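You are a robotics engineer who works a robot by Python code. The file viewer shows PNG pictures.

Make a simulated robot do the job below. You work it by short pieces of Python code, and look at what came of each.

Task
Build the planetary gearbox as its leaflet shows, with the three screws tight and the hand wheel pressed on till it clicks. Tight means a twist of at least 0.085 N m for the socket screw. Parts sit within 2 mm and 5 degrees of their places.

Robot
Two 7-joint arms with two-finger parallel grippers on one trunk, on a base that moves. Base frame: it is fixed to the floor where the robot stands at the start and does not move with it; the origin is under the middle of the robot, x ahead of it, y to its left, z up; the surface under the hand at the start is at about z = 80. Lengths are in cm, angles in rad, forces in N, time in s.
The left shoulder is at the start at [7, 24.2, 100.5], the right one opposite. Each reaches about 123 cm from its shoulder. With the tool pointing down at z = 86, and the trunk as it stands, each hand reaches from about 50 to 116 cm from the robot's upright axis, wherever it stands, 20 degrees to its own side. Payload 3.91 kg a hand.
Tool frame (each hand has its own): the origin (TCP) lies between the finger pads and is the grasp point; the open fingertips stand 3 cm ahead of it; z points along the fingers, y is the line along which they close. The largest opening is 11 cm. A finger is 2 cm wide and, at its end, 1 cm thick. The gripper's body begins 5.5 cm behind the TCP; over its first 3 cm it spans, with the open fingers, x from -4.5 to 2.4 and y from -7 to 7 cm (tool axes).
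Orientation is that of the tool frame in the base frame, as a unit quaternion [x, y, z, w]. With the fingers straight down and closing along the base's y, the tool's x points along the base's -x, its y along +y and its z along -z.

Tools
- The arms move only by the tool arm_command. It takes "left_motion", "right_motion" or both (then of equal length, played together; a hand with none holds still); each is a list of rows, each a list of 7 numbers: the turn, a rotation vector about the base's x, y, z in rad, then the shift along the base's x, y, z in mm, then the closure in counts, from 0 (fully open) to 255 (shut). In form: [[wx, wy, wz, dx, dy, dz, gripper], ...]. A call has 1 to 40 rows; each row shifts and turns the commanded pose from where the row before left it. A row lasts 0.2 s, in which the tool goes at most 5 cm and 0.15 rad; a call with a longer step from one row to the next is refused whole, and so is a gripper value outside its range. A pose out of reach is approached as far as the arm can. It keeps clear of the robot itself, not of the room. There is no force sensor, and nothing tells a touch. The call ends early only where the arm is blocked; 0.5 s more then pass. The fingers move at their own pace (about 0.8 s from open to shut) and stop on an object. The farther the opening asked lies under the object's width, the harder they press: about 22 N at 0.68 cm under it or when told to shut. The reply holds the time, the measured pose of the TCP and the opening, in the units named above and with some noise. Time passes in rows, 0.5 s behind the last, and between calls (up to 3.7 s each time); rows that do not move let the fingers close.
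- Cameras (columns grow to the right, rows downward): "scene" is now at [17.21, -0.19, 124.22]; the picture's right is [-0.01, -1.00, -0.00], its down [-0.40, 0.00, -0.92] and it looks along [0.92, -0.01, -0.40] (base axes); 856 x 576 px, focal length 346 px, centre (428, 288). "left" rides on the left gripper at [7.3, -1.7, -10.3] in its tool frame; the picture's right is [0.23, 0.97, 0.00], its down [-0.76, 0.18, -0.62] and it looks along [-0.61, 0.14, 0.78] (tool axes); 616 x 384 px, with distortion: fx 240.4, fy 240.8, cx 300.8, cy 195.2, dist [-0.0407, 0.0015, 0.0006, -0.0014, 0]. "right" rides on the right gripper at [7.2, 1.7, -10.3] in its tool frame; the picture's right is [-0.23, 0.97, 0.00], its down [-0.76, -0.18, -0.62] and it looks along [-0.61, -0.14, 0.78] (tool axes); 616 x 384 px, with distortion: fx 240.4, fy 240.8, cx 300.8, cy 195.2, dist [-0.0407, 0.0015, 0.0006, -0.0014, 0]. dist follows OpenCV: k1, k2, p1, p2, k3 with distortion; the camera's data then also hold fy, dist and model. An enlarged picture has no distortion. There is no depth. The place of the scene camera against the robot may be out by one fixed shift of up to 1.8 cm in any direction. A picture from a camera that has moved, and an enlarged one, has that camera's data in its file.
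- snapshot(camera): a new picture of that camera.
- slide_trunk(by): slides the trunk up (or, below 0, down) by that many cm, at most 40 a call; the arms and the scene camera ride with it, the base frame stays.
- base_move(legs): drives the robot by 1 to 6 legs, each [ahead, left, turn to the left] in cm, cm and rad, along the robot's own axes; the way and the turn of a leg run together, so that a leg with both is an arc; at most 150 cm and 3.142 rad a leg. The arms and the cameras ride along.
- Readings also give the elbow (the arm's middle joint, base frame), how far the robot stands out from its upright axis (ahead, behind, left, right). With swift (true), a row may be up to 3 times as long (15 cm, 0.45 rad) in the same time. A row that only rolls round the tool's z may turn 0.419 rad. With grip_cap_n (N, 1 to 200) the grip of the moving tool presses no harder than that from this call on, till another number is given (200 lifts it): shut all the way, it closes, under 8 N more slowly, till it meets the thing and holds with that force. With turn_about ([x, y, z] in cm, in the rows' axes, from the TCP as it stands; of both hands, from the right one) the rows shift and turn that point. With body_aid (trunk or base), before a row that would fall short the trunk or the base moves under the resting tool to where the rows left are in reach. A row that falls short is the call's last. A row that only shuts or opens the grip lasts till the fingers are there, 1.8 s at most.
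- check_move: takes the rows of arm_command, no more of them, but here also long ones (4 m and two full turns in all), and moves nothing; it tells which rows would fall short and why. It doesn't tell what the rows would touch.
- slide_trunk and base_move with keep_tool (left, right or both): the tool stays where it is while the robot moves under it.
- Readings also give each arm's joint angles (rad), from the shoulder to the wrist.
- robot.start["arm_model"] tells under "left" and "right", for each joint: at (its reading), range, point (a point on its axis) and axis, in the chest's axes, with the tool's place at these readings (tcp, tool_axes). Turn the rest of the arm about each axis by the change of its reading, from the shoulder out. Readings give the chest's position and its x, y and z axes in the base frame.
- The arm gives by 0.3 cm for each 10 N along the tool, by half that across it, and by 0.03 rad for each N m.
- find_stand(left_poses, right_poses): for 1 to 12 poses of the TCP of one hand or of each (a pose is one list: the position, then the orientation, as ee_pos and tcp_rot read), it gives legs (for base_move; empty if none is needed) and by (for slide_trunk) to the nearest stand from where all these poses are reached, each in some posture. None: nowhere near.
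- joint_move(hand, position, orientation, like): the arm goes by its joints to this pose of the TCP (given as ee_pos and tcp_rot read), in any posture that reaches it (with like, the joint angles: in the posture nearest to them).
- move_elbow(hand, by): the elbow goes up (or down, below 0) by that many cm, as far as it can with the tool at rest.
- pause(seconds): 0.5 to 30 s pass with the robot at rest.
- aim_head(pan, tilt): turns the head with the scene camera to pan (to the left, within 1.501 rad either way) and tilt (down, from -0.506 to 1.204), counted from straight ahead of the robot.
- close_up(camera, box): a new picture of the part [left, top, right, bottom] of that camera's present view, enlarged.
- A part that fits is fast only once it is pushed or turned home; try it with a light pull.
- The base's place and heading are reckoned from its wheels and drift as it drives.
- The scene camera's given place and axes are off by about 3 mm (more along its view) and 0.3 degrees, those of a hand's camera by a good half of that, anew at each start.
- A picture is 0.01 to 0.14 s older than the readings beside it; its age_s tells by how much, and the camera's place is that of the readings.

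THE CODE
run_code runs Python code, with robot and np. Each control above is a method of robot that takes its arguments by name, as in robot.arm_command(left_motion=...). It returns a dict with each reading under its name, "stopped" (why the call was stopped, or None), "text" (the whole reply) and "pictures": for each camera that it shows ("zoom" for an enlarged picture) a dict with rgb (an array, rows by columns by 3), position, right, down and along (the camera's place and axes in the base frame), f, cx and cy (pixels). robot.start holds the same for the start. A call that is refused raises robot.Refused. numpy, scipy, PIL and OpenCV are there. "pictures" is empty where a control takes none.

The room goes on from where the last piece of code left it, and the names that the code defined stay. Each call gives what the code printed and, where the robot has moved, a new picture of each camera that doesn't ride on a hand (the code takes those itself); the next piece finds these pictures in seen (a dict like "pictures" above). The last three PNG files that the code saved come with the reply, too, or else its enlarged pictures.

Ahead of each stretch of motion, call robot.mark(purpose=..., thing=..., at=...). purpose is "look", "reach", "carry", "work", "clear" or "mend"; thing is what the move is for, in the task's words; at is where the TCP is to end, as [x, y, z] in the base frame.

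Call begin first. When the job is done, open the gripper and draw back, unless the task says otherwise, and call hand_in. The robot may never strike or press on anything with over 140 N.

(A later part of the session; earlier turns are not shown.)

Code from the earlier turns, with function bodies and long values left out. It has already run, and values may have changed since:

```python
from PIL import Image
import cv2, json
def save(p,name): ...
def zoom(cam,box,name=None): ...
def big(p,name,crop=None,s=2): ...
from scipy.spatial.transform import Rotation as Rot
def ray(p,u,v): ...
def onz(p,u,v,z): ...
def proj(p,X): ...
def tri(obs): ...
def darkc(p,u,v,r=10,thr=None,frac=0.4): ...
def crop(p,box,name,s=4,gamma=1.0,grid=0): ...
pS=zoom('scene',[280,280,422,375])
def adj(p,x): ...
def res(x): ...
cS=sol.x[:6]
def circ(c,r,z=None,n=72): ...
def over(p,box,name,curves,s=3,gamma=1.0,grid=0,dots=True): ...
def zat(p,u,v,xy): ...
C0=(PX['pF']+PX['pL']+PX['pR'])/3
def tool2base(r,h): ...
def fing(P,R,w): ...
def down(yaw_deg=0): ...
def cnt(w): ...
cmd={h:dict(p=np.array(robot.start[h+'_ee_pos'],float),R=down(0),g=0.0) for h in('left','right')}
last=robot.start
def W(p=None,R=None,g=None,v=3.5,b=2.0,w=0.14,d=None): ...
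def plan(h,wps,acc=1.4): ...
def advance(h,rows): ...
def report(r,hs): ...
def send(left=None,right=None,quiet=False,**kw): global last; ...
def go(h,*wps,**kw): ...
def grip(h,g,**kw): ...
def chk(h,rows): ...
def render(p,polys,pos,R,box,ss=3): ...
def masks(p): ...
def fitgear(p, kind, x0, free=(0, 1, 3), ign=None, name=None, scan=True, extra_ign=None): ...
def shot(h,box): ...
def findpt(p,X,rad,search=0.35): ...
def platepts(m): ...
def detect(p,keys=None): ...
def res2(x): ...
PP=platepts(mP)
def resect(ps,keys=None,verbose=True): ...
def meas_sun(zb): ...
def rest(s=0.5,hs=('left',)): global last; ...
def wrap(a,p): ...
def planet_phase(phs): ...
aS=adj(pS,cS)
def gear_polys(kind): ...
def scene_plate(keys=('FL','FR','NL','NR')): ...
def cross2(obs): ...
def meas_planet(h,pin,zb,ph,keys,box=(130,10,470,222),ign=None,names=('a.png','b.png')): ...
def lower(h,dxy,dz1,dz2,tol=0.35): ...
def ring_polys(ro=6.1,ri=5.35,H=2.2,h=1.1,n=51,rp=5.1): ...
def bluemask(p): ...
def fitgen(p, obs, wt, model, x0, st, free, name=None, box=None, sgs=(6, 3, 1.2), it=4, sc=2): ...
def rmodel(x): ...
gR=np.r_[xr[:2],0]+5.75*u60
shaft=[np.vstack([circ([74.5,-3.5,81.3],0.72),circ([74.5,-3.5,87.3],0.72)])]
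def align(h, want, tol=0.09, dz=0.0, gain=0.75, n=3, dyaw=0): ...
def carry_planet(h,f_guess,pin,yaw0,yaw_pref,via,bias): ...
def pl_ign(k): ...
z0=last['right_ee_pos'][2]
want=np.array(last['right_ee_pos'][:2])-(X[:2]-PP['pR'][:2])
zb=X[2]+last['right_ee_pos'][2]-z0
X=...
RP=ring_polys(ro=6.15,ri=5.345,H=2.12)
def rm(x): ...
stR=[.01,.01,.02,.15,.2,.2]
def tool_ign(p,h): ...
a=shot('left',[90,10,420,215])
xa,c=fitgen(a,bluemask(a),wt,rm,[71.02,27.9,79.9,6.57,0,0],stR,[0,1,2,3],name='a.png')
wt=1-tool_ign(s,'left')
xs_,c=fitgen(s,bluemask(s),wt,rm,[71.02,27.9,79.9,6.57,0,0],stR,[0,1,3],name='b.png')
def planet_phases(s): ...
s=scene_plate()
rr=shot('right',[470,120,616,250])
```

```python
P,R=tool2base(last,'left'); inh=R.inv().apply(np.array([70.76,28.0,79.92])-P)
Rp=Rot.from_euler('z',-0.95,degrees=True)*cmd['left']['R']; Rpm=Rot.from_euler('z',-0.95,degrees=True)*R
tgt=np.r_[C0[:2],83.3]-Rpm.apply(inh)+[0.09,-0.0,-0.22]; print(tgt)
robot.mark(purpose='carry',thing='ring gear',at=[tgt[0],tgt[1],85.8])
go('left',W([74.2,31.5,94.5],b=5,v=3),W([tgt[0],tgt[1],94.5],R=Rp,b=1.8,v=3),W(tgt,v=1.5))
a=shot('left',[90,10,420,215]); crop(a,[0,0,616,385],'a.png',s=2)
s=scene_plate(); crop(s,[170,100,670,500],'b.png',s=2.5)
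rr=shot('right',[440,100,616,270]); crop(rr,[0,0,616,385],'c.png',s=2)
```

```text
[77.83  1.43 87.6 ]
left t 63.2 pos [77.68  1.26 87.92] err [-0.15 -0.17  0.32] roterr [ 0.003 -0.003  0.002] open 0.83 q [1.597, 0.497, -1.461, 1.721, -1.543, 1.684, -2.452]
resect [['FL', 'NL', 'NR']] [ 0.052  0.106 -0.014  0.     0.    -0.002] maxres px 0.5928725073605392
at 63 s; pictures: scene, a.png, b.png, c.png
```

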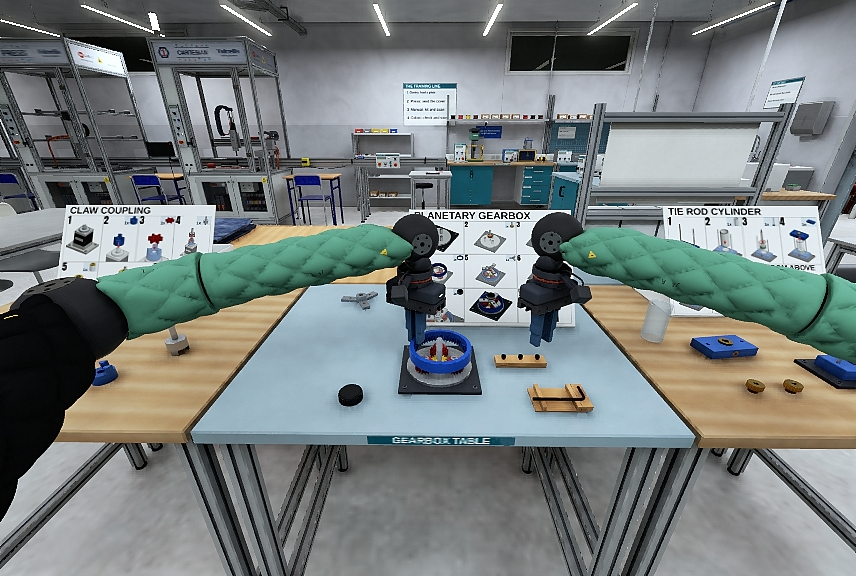

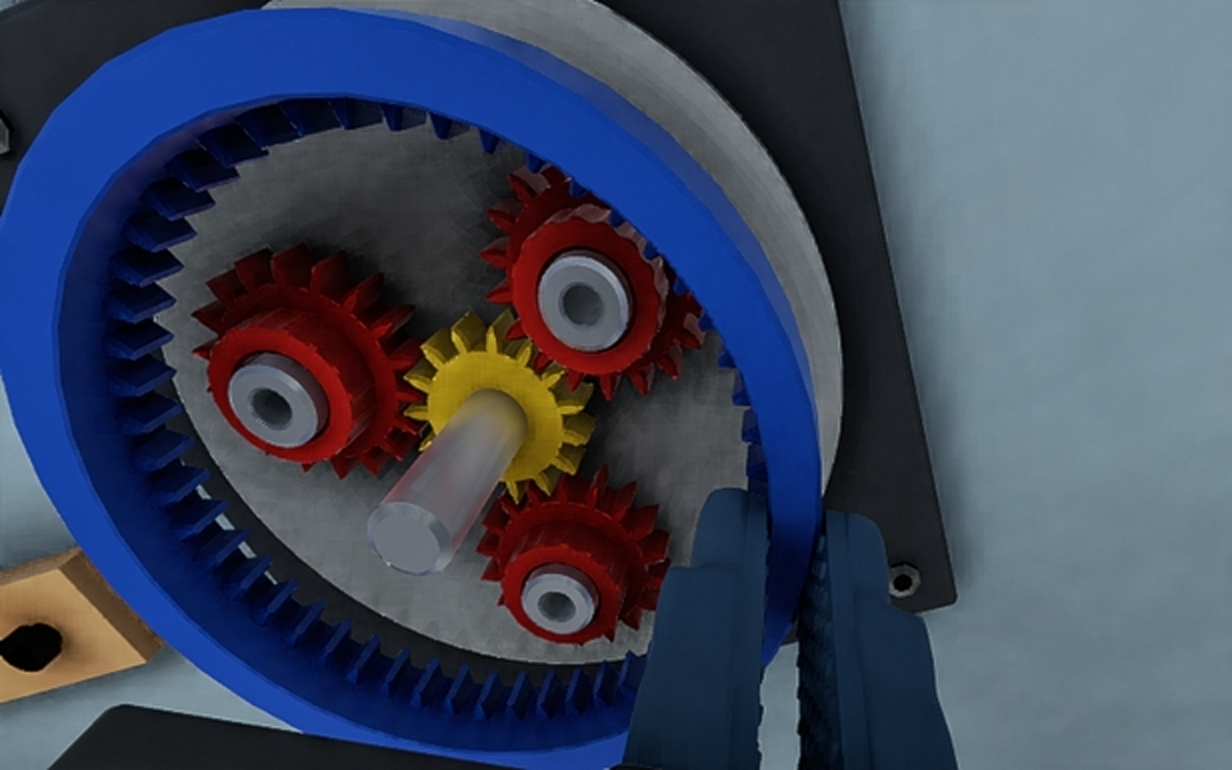

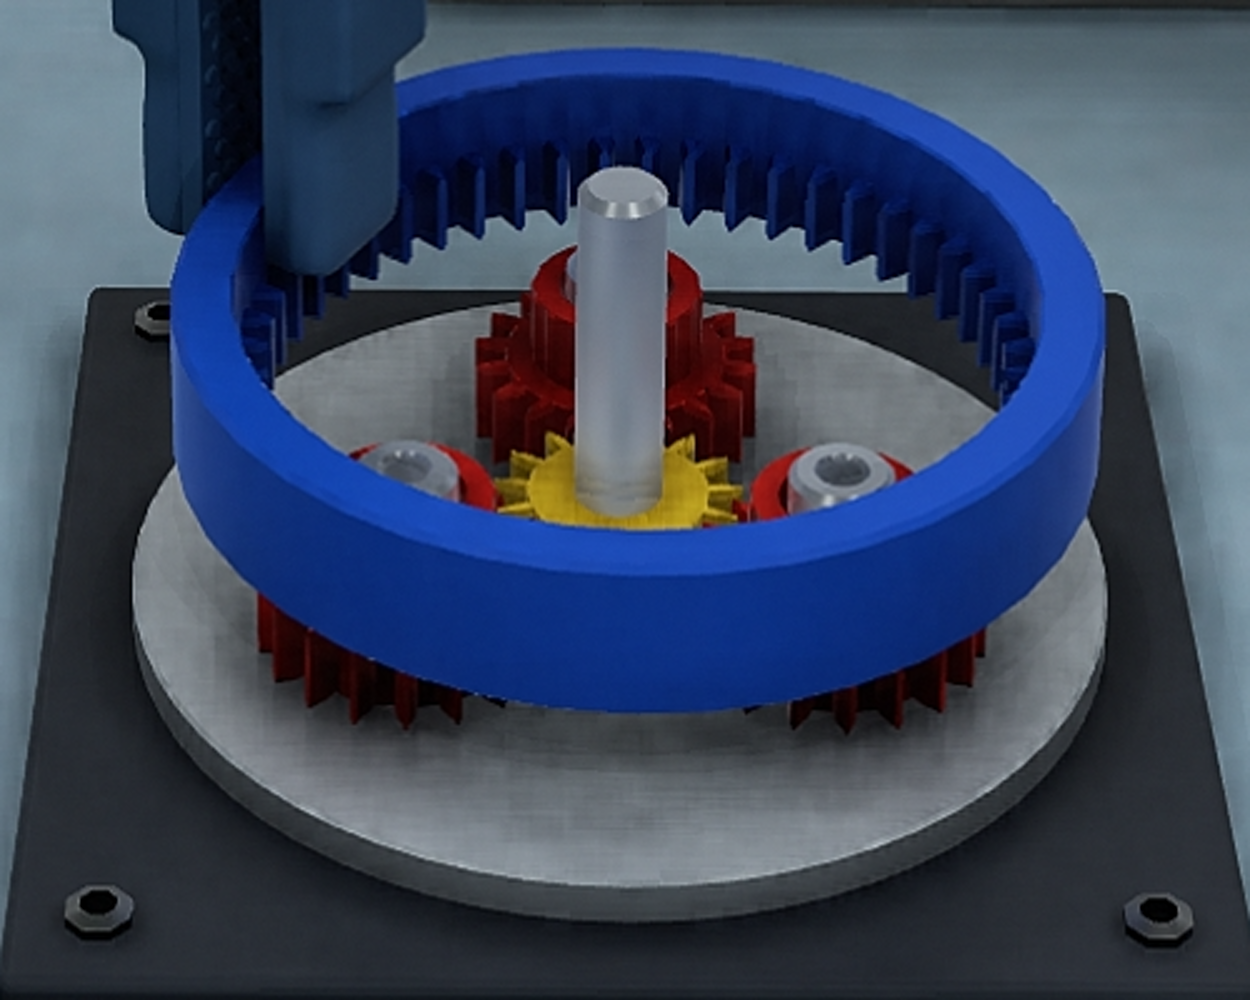

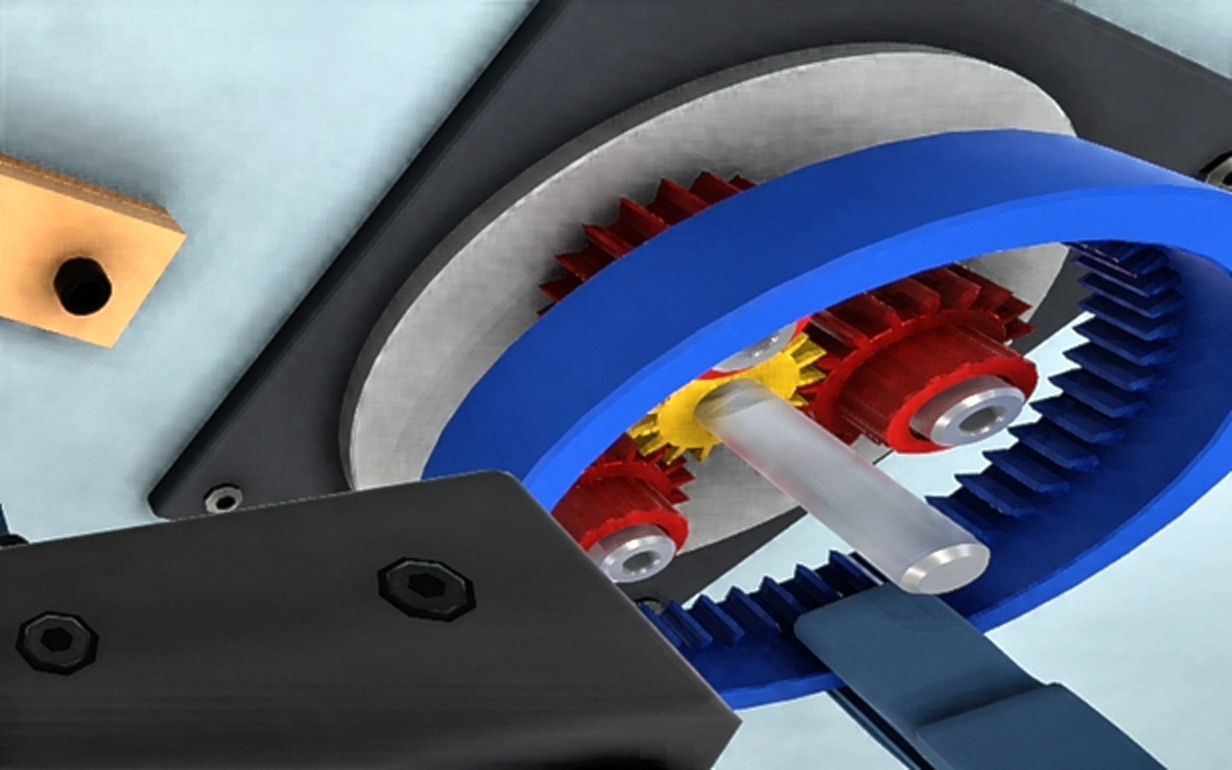

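```python
def fitmulti(vs,model,x0,st,free,sgs=(4,1.5),it=3,names=None):
    x=np.array(x0,float); st=np.array(st,float); free=list(free); D=[]
    for p,obs,wt in vs:
        H,Wd=obs.shape; pl,pos,R=model(x); uv=proj(p,pos+R.apply(np.vstack(pl)))
        box=[max(0,int(uv[:,0].min())-25),max(0,int(uv[:,1].min())-25),min(Wd,int(uv[:,0].max())+25),min(H,int(uv[:,1].max())+25)]
        sl=np.s_[box[1]:box[3],box[0]:box[2]]; D.append((p,box,obs[sl].astype(np.float32),wt[sl].astype(np.float32)))
    def rs(x,sg): return np.concatenate([cv2.GaussianBlur((render(p,*model(x),box)-o)*w,(0,0),sg)[::2,::2].ravel() for p,box,o,w in D])
    E=np.eye(len(x))
    for sg in sgs:
        for _ in range(it):
            r0=rs(x,sg); J=np.stack([(rs(x+E[j]*st[j],sg)-rs(x-E[j]*st[j],sg))/(2*st[j]) for j in free],1)
            x[free]-=np.linalg.lstsq(J,r0,rcond=None)[0]
    for (p,box,o,w),name in zip(D,names or []):
        sc=2; im=crop(p,box,None,s=sc,gamma=0.8); m=cv2.resize(render(p,*model(x),box),None,fx=sc,fy=sc,interpolation=cv2.INTER_LINEAR)>0.5
        cs,_=cv2.findContours(m.astype(np.uint8),cv2.RETR_LIST,cv2.CHAIN_APPROX_NONE); cv2.drawContours(im,cs,-1,(0,255,0),1); Image.fromarray(im).save(name)
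    return x,float(np.sum(rs(x,1.2)**2))
def polymask(p,pl):
    H,Wd=p['rgb'].shape[:2]; return render(p,pl,np.zeros(3),Rot.identity(),[0,0,Wd,H])>0
def warm(p):
    M=masks(p); return cv2.dilate(((M['planet']>0.4)|(M['sun']>0.5)).astype(np.uint8),np.ones((5,5),np.uint8))>0
def meas_ring(x0,low=False):
    a=shot('left',[90,10,420,215]); a=adj(a,resect([a],['pF','pL','pR','FL']))
    s=scene_plate(('NL','NR','pR') if not low else ('NL','NR','pR','pL','FR'))
    vs=[(p,bluemask(p),1-(tool_ign(p,'left')|polymask(p,shaft)|(warm(p) if low else False))) for p in(a,s)]
    x,c=fitmulti(vs,rm,x0,stR,range(6),names=['a.png','b.png']); print(x,c,'offset',x[:2]-C0[:2]); return x
xr1=meas_ring([74.4,-3.7,83.4,2.7,0,0])
```

```text
resect [['pF', 'pL', 'pR', 'FL']] [ 0.11  -0.049 -0.048  0.     0.     0.   ] maxres px 0.4500599432921035
resect [['NL', 'NR', 'pR']] [ 0.039 -0.009 -0.003  0.001  0.    -0.   ] maxres px 0.3312707079188044
[74.61  -3.692 83.464  2.932  0.034 -0.786] 206.63671875 offset [ 0.103 -0.195]
at 63 s; pictures: a.png, b.png
```

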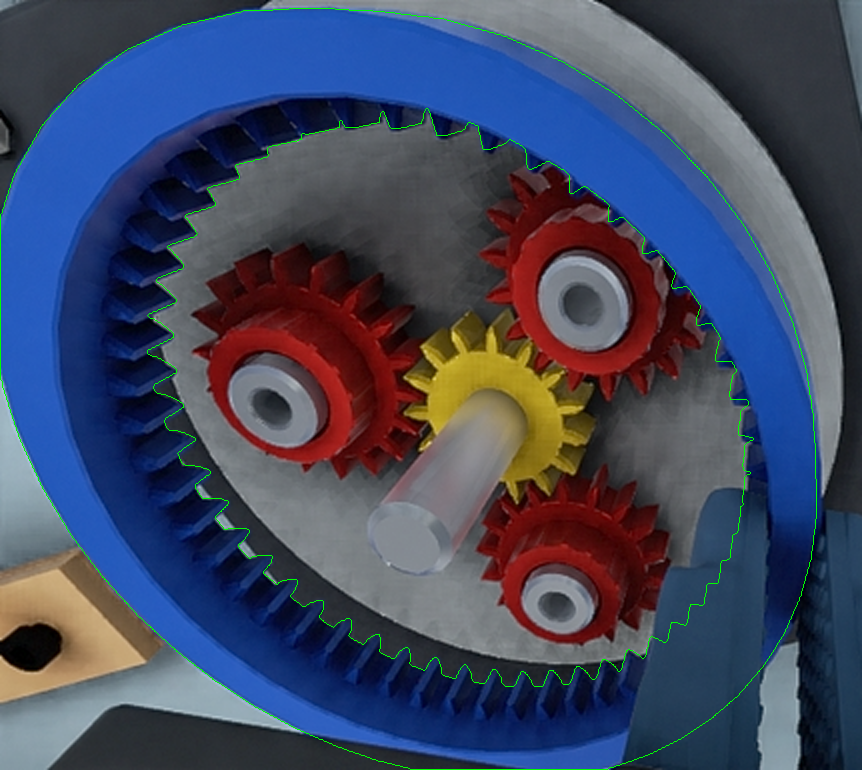

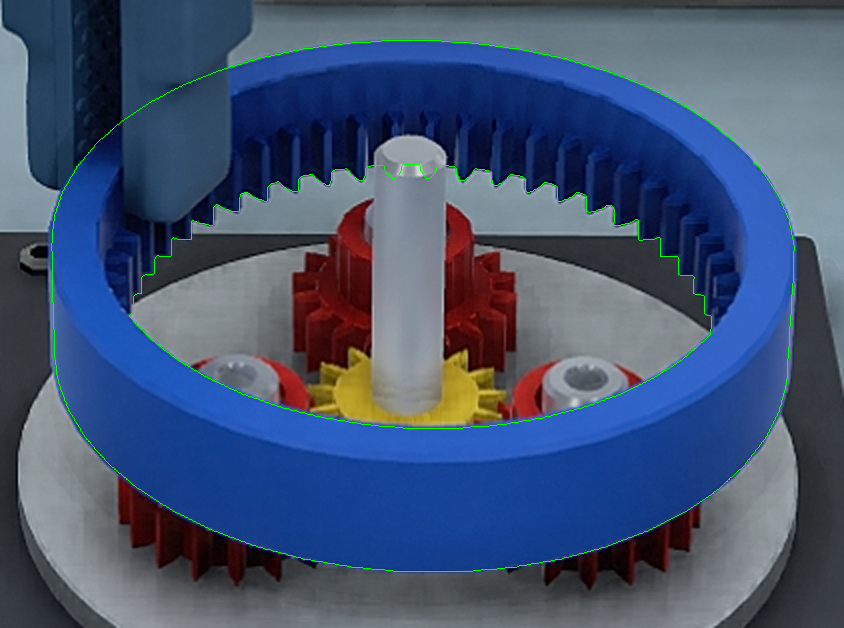

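```python
z0=last['left_ee_pos'][2]
go('left',W(d=[-0.07,0.10,-0.75],v=0.5))
xr2=meas_ring([74.5,-3.5,xr1[2]+last['left_ee_pos'][2]-z0,2.8,0,-0.7],low=True)
```

```text
left t 64.1 pos [77.65  1.39 87.22] err [-0.11 -0.14  0.37] roterr [ 0.003 -0.003  0.002] open 0.83 q [1.59, 0.503, -1.464, 1.726, -1.55, 1.679, -2.454]
resect [['pF', 'pL', 'pR', 'FL']] [ 0.133 -0.06  -0.086 -0.    -0.001 -0.   ] maxres px 0.701538062756697
resect [['NL', 'NR', 'pR', 'pL']] [ 0.025 -0.01   0.002  0.001 -0.    -0.   ] maxres px 0.3638937318079911
[74.525 -3.477 82.747  2.853  0.08  -0.793] 154.5819091796875 offset [0.018 0.019]
at 64 s; pictures: scene, a.png, b.png
```

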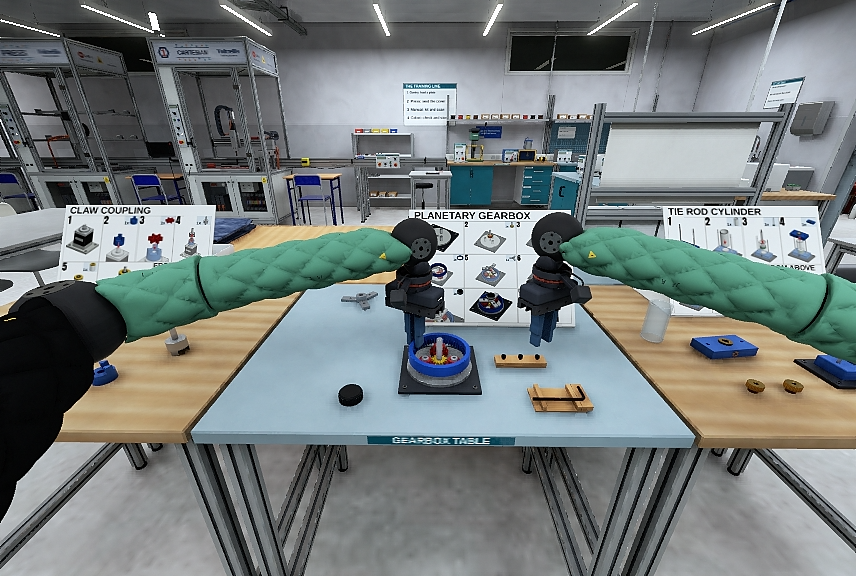

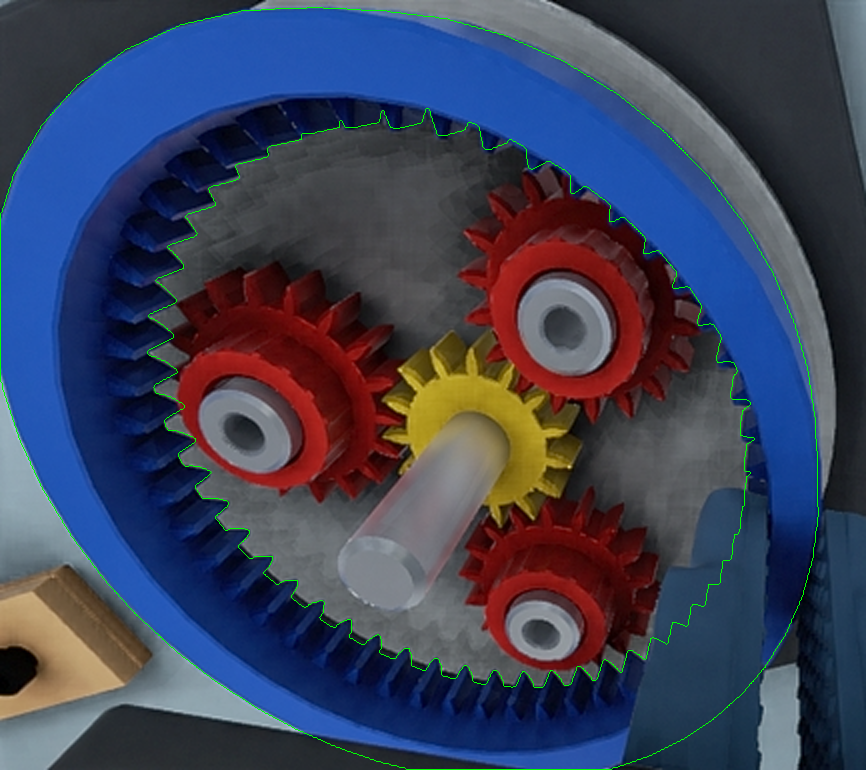

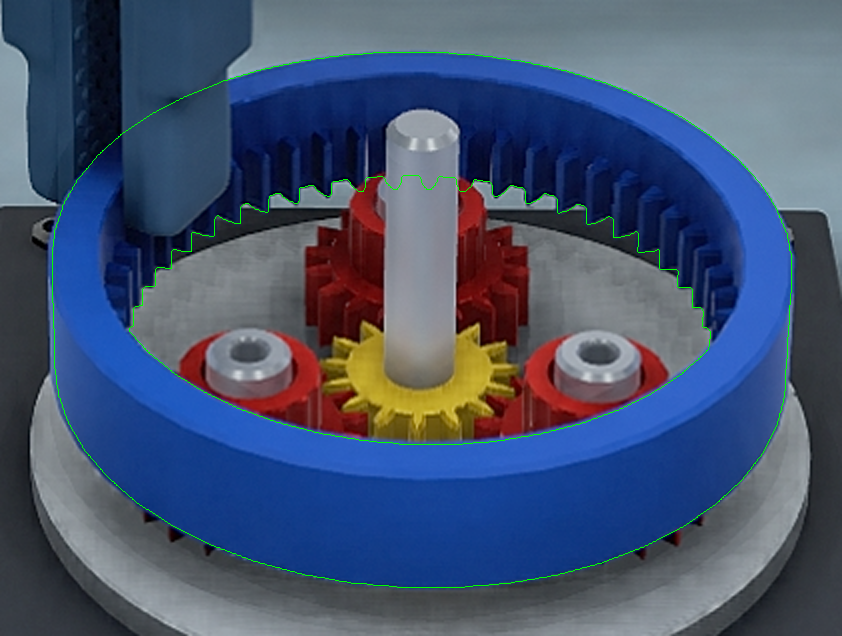

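```python
z0=last['left_ee_pos'][2]
go('left',W(d=[0,0,-0.8],v=0.35))
xr3=meas_ring([74.52,-3.48,xr2[2]+last['left_ee_pos'][2]-z0,2.8,0,-0.7],low=True)
if xr3[2]<82.1 and abs(xr3[4])<1.5 and abs(xr3[5])<1.8:
    z0=last['left_ee_pos'][2]
    go('left',W(d=[0,0,-(xr3[2]-81.27)],v=0.4))
    xr4=meas_ring([74.52,-3.48,xr3[2]+last['left_ee_pos'][2]-z0,2.8,0,-0.3],low=True)
```

```text
left t 64.9 pos [77.58  1.44 86.31] err [-0.18 -0.09  0.26] roterr [ 0.003 -0.003  0.002] open 0.83 q [1.58, 0.504, -1.47, 1.728, -1.559, 1.67, -2.454]
resect [['pF', 'pL', 'pR']] [ 0.096 -0.06  -0.081 -0.     0.001  0.001] maxres px 0.5698137993182399
resect [['NL', 'NR', 'pR', 'pL', 'FR']] [ 0.035 -0.019  0.002  0.001  0.    -0.   ] maxres px 0.5048917735345526
[74.554 -3.441 81.87   2.847  0.04  -0.766] 192.7470703125 offset [0.047 0.055]
left t 65.6 pos [77.48  1.45 85.81] err [-0.28 -0.08  0.36] roterr [0.    0.    0.004] open 0.83 q [1.574, 0.503, -1.471, 1.726, -1.562, 1.665, -2.454]
resect [['pF', 'pL', 'pR']] [ 0.137  0.069 -0.081  0.001  0.001  0.001] maxres px 0.38118568627328386
resect [['NL', 'NR', 'pR', 'pL', 'FR']] [ 0.021  0.007  0.005  0.001 -0.    -0.001] maxres px 0.47849592287110454
[74.561 -3.525 81.309  2.953 -0.118 -0.434] 297.04144287109375 offset [ 0.054 -0.028]
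at 66 s; pictures: scene, a.png, b.png
```

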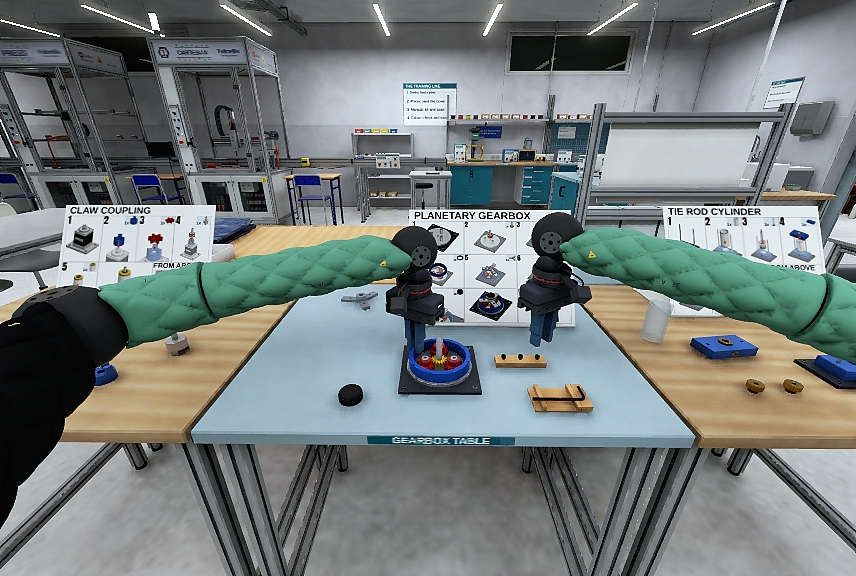

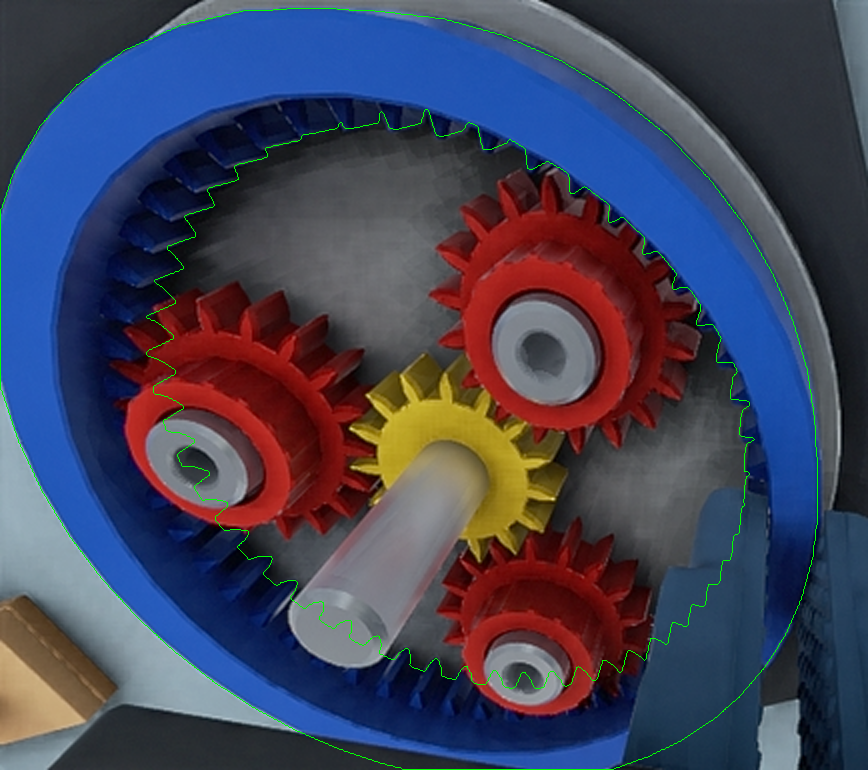

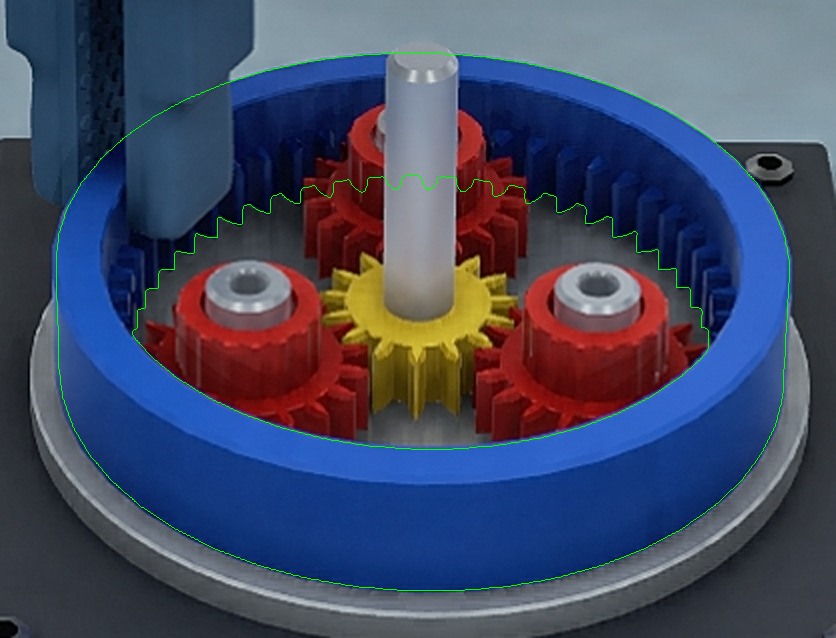

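```python
hs=[darkc(pS,180+u/2.5,40+v/2.5,r=10)[:2] for u,v in[(617,195),(905,145),(824,272)]]
Hh=np.array([onz(aS,*uv,80.55) for uv in hs]); cs_=Hh.mean(0); print(cs_,np.linalg.norm(Hh-cs_,axis=1),np.degrees(np.arctan2(*(Hh-cs_)[:,1::-1].T)))
print('hub top',zat(aS,180+779/2.5-.5,40+148/2.5-.5,cs_))
robot.mark(purpose='clear',thing='ring gear',at=[77.7,1.5,91])
grip('left',cnt(1.7))
rows=plan('left',[W([77.7,1.6,91.5],b=2.5),W([86,17.5,91.5],R=down(-22),g=cnt(4.0),b=6),W([cs_[0]+0.05,cs_[1],89.5],R=down(-18),g=cnt(4.8),b=2.5),W([cs_[0]+0.05,cs_[1],85.3],v=1.5)]); chk('left',rows)
robot.mark(purpose='reach',thing='spider',at=[cs_[0],cs_[1],83.9])
send(left=rows)
a=shot('left',[170,30,450,205]); crop(a,[0,0,616,385],'a.png',s=2,grid=40)
s=adj(zoom('scene',[290,260,432,355]),cS); over(s,[280,100,580,340],'b.png',fing(*tool2base(last,'left'),last['left_opening']),s=4,dots=False)
s=scene_plate(); crop(s,[170,100,670,500],'c.png',s=2.5)
```

```text
[107.298  17.956  80.55 ] [3.312 3.315 3.305] [  83.134  -37.032 -156.989]
hub top [107.302  17.937  81.745]
left t 66.4 pos [77.48  1.48 85.76] err [-0.28 -0.05  0.31] roterr [ 0.002 -0.001  0.004] open 1.74 q [1.574, 0.503, -1.473, 1.726, -1.562, 1.667, -2.454]
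left hand would fall short: row 14, 15 (row 14: joint 7 at its end (1 is at the shoulder); short by 0.4 cm and 0.0 rad; another posture of the arm reaches the last pose; with body_aid the robot looks for a place from which the rows are in reach)
left t 69.7 pos [106.36  17.87  89.65] err [-0.988 -0.086  4.35 ] roterr [0.006 0.001 0.001] open 4.7 q [1.656, 0.314, -1.525, 0.791, -1.569, 1.672, -2.976]
resect [['FL', 'FR', 'NL', 'NR']] [ 0.057  0.012 -0.007  0.     0.001 -0.001] maxres px 0.06982740818367006
at 70 s; pictures: scene, a.png, b.png, c.png
```

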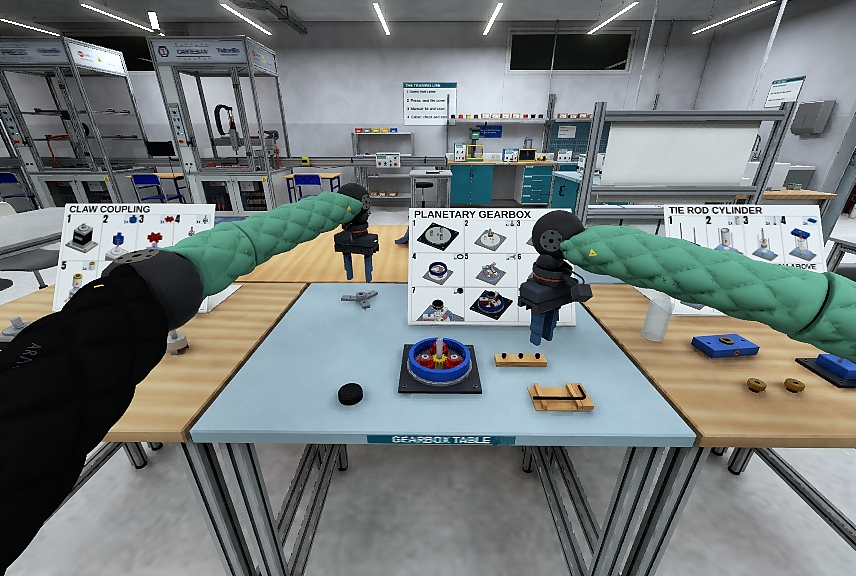

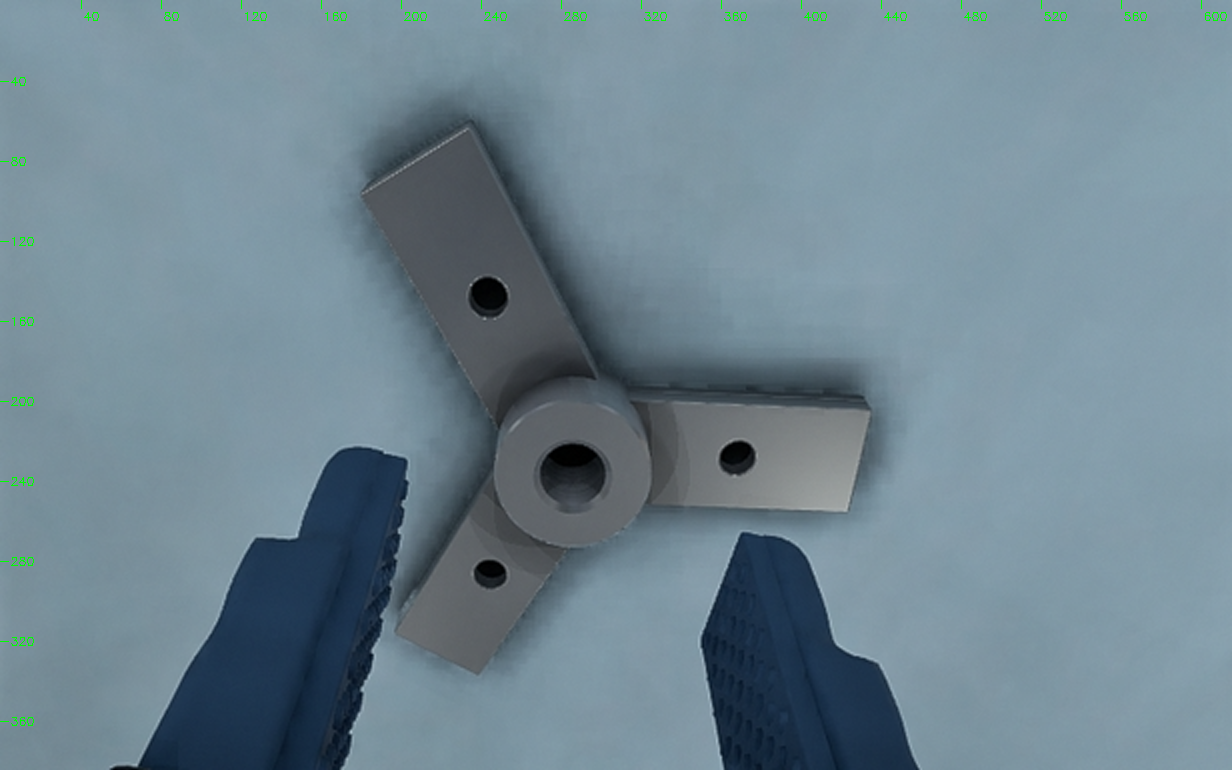

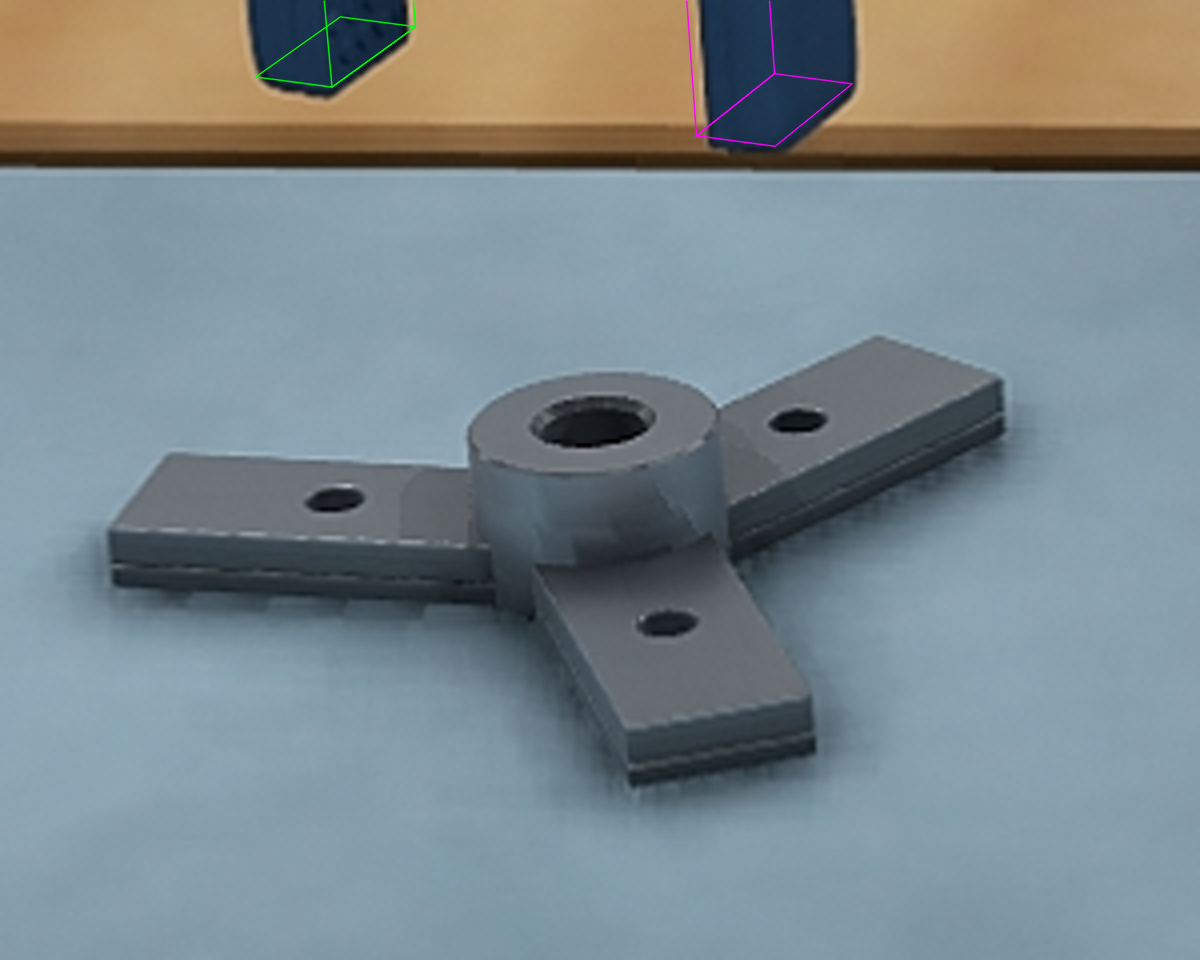

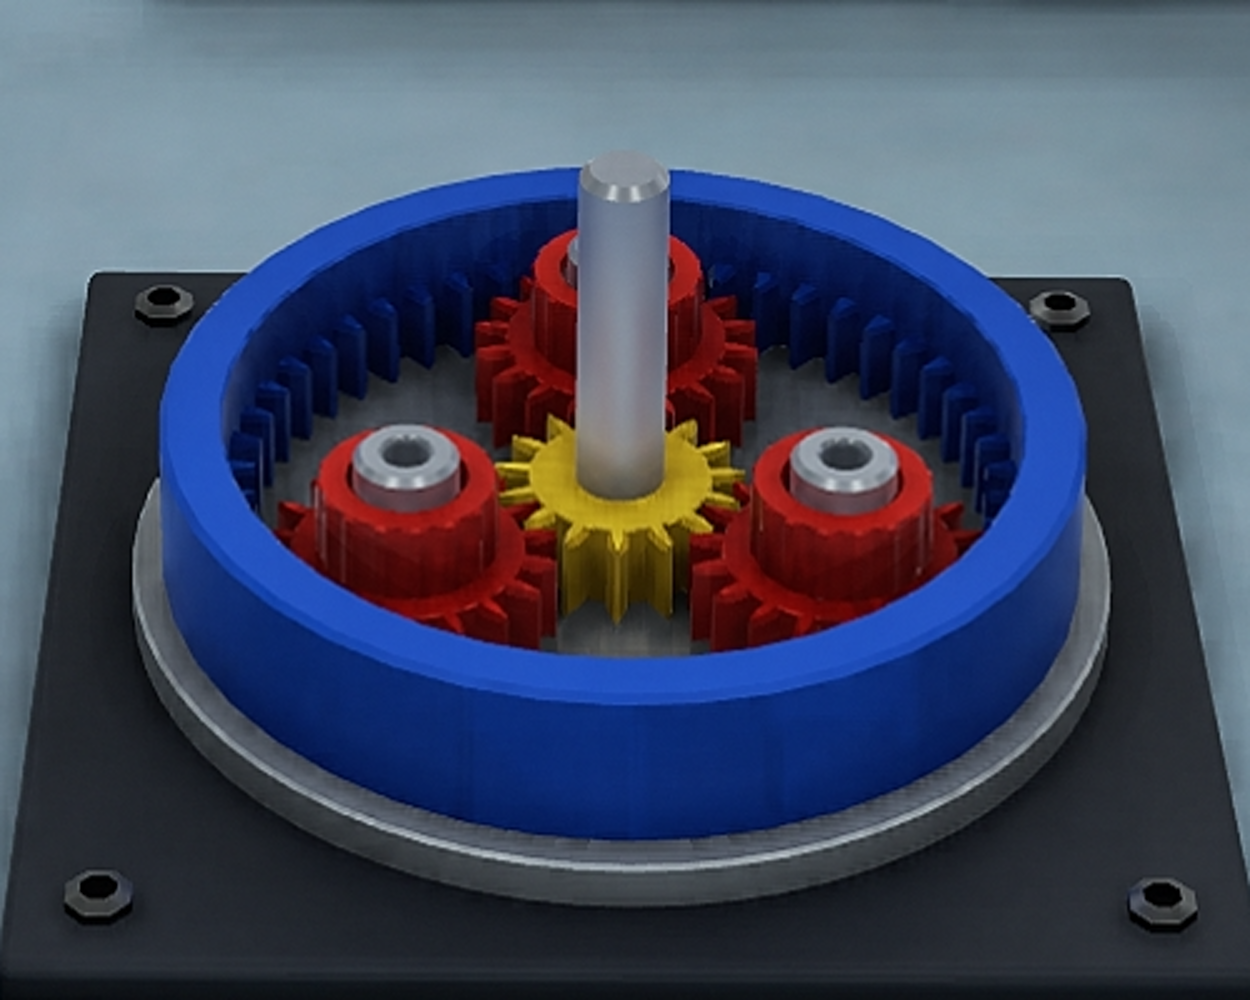

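```python
print(last['text'][-900:])
a=shot('left',[170,30,450,205])
hs=[findpt(a,X,0.33,search=0.6) for X in Hh]; print(hs)
print(np.array([tri([(a,*u),(aS,*v)])[0] for u,v in zip(hs,[darkc(pS,180+u/2.5,40+v/2.5,r=10)[:2] for u,v in[(617,195),(905,145),(824,272)]])]))
H2=np.array([onz(a,*u,80.55) for u in hs]); print(H2.mean(0),np.linalg.norm(H2-H2.mean(0),axis=1))
def resync(h,R=None,e=(-0.12,-0.03,0.25)):
    P,Rm=tool2base(last,h); cmd[h]['p']=P-np.array(e); cmd[h]['R']=R if R is not None else Rm
resync('left',down(-18))
def chk(h,rows): 
    t=robot.check_move(**{h+'_motion':[list(map(float,x)) for x in rows]})['text']
    if 'every row is in reach' not in t: print(t); return False
    return True
rows=plan('left',[W([cs_[0]+0.05,cs_[1],86.0],R=down(-5),v=2,b=1),W([cs_[0]+0.05,cs_[1],83.9],v=1.0)])
if chk('left',rows):
    send(left=rows)
    a=shot('left',[170,30,450,205]); crop(a,[0,0,616,385],'a.png',s=2,grid=40)
    s=adj(zoom('scene',[290,260,432,355]),cS); over(s,[280,100,580,340],'b.png',fing(*tool2base(last,'left'),last['left_opening']),s=4,dots=False)
```

```text
ft_ee_pos: [106.36, 17.87, 89.65]
left_tcp_rot: [0.156, 0.988, 0.003, -0.001]
left_opening: 4.7
left_joint angles: [1.656, 0.314, -1.525, 0.791, -1.569, 1.672, -2.976]
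left_elbow: [59.72, 37.27, 104.42]
left hand out of reach, approached as far as the arm can: row 14 (row 14: joint 7 at its end (1 is at the shoulder); short by 0.7 cm and 0.0 rad)
right_ee_pos: [75.96, -24.12, 88.47]
right_tcp_rot: [-0.259, 0.966, 0.0, 0.0]
right_opening: 2.3
right_joint angles: [1.587, 0.871, -1.426, 1.857, -1.527, 1.71, -2.677]
right_elbow: [44.43, -63.09, 100.94]
left joints allow a turn about the tool's z of: [0.0, -5.934]
trunk travel left (down, up): [-44.6, 49.4]
robot x, y, heading: [-0.06, 0.14, 0.001]
stands out: [111.9, 27.0, 45.5, 72.2]
chest position: [1.09, -0.05, 99.89]
chest axes: [[0.9999, 0.0002, -0.0116], [-0.0002, 1.0, 0.0016], [0.0116, -0.0016, 0.9999]]
head pan, tilt: [-0.009, 0.401]
[array([368.201, 228.419]), array([244.643, 286.495]), array([243.722, 148.031])]
[[107.394  21.161  80.693]
 [109.588  15.882  80.722]
 [103.918  16.592  80.719]]
[107.039  17.861  80.55 ] [3.335 3.333 3.334]
left t 71.1 pos [107.06  17.8   83.84] err [-0.288 -0.156 -0.06 ] roterr [ 0.     0.    -0.003] open 4.7 q [1.6, 0.309, -1.536, 0.777, -1.585, 1.609, -2.763]
at 71 s; pictures: scene, a.png, b.png
```

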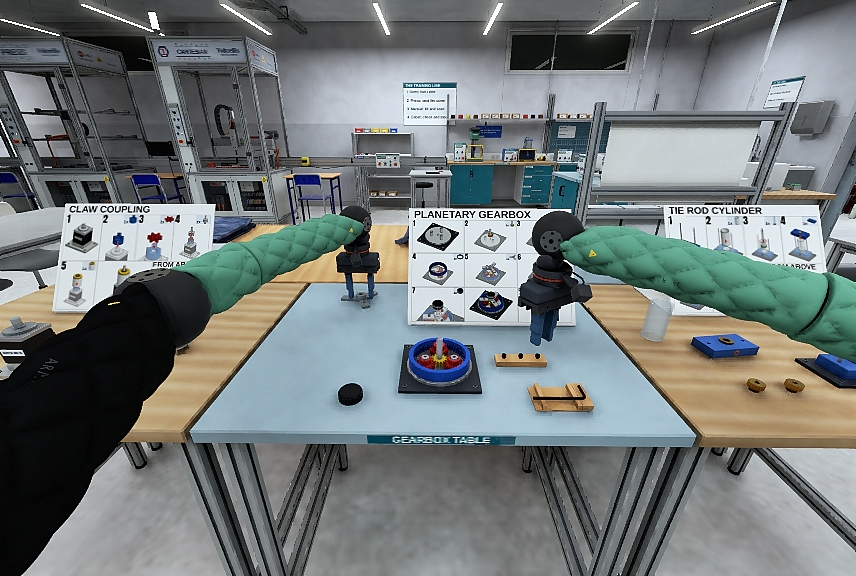

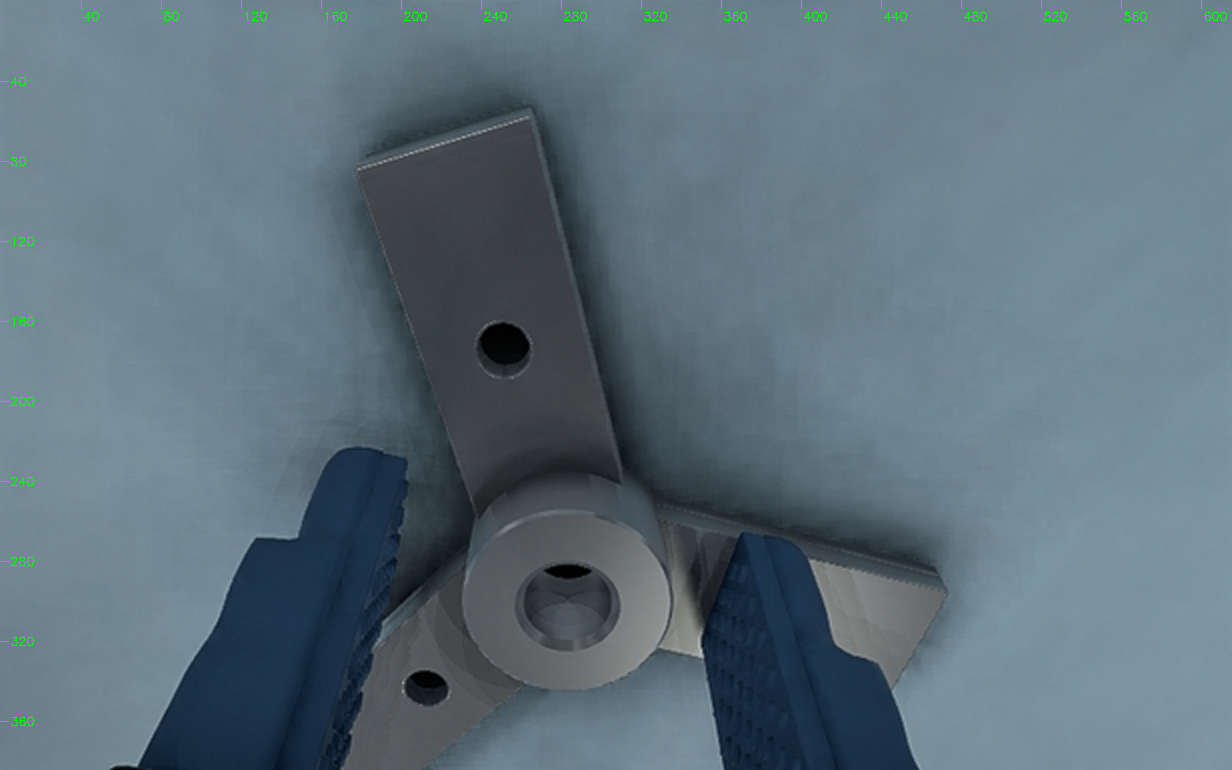

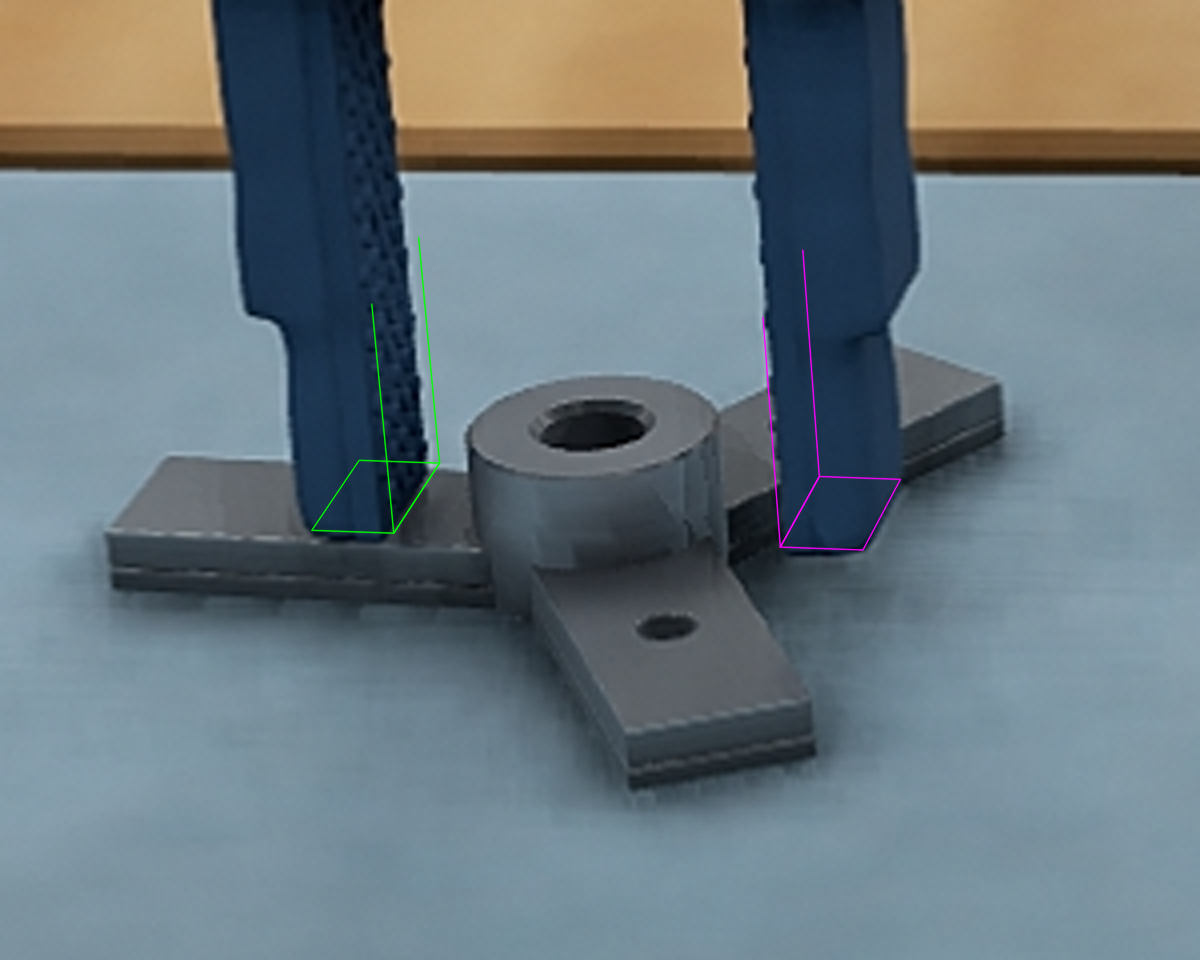

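```python
go('left',W(d=[0.03,0.05,0.12],g=cnt(4.0)),quiet=True); grip('left',255)
aS1=shot('left',[200,40,420,200]); crop(aS1,[0,0,616,385],'a.png',s=2,grid=20)
sS1=adj(zoom('scene',[290,260,432,355]),cS); crop(sS1,[280,150,580,330],'b.png',s=4,grid=20)
```

```text
left t 73.1 pos [107.    17.86  84.02] err [-0.378 -0.146 -0.   ] roterr [ 0.002 -0.    -0.003] open 2.9 q [1.602, 0.311, -1.536, 0.777, -1.585, 1.613, -2.763]
at 73 s; pictures: scene, a.png, b.png
```

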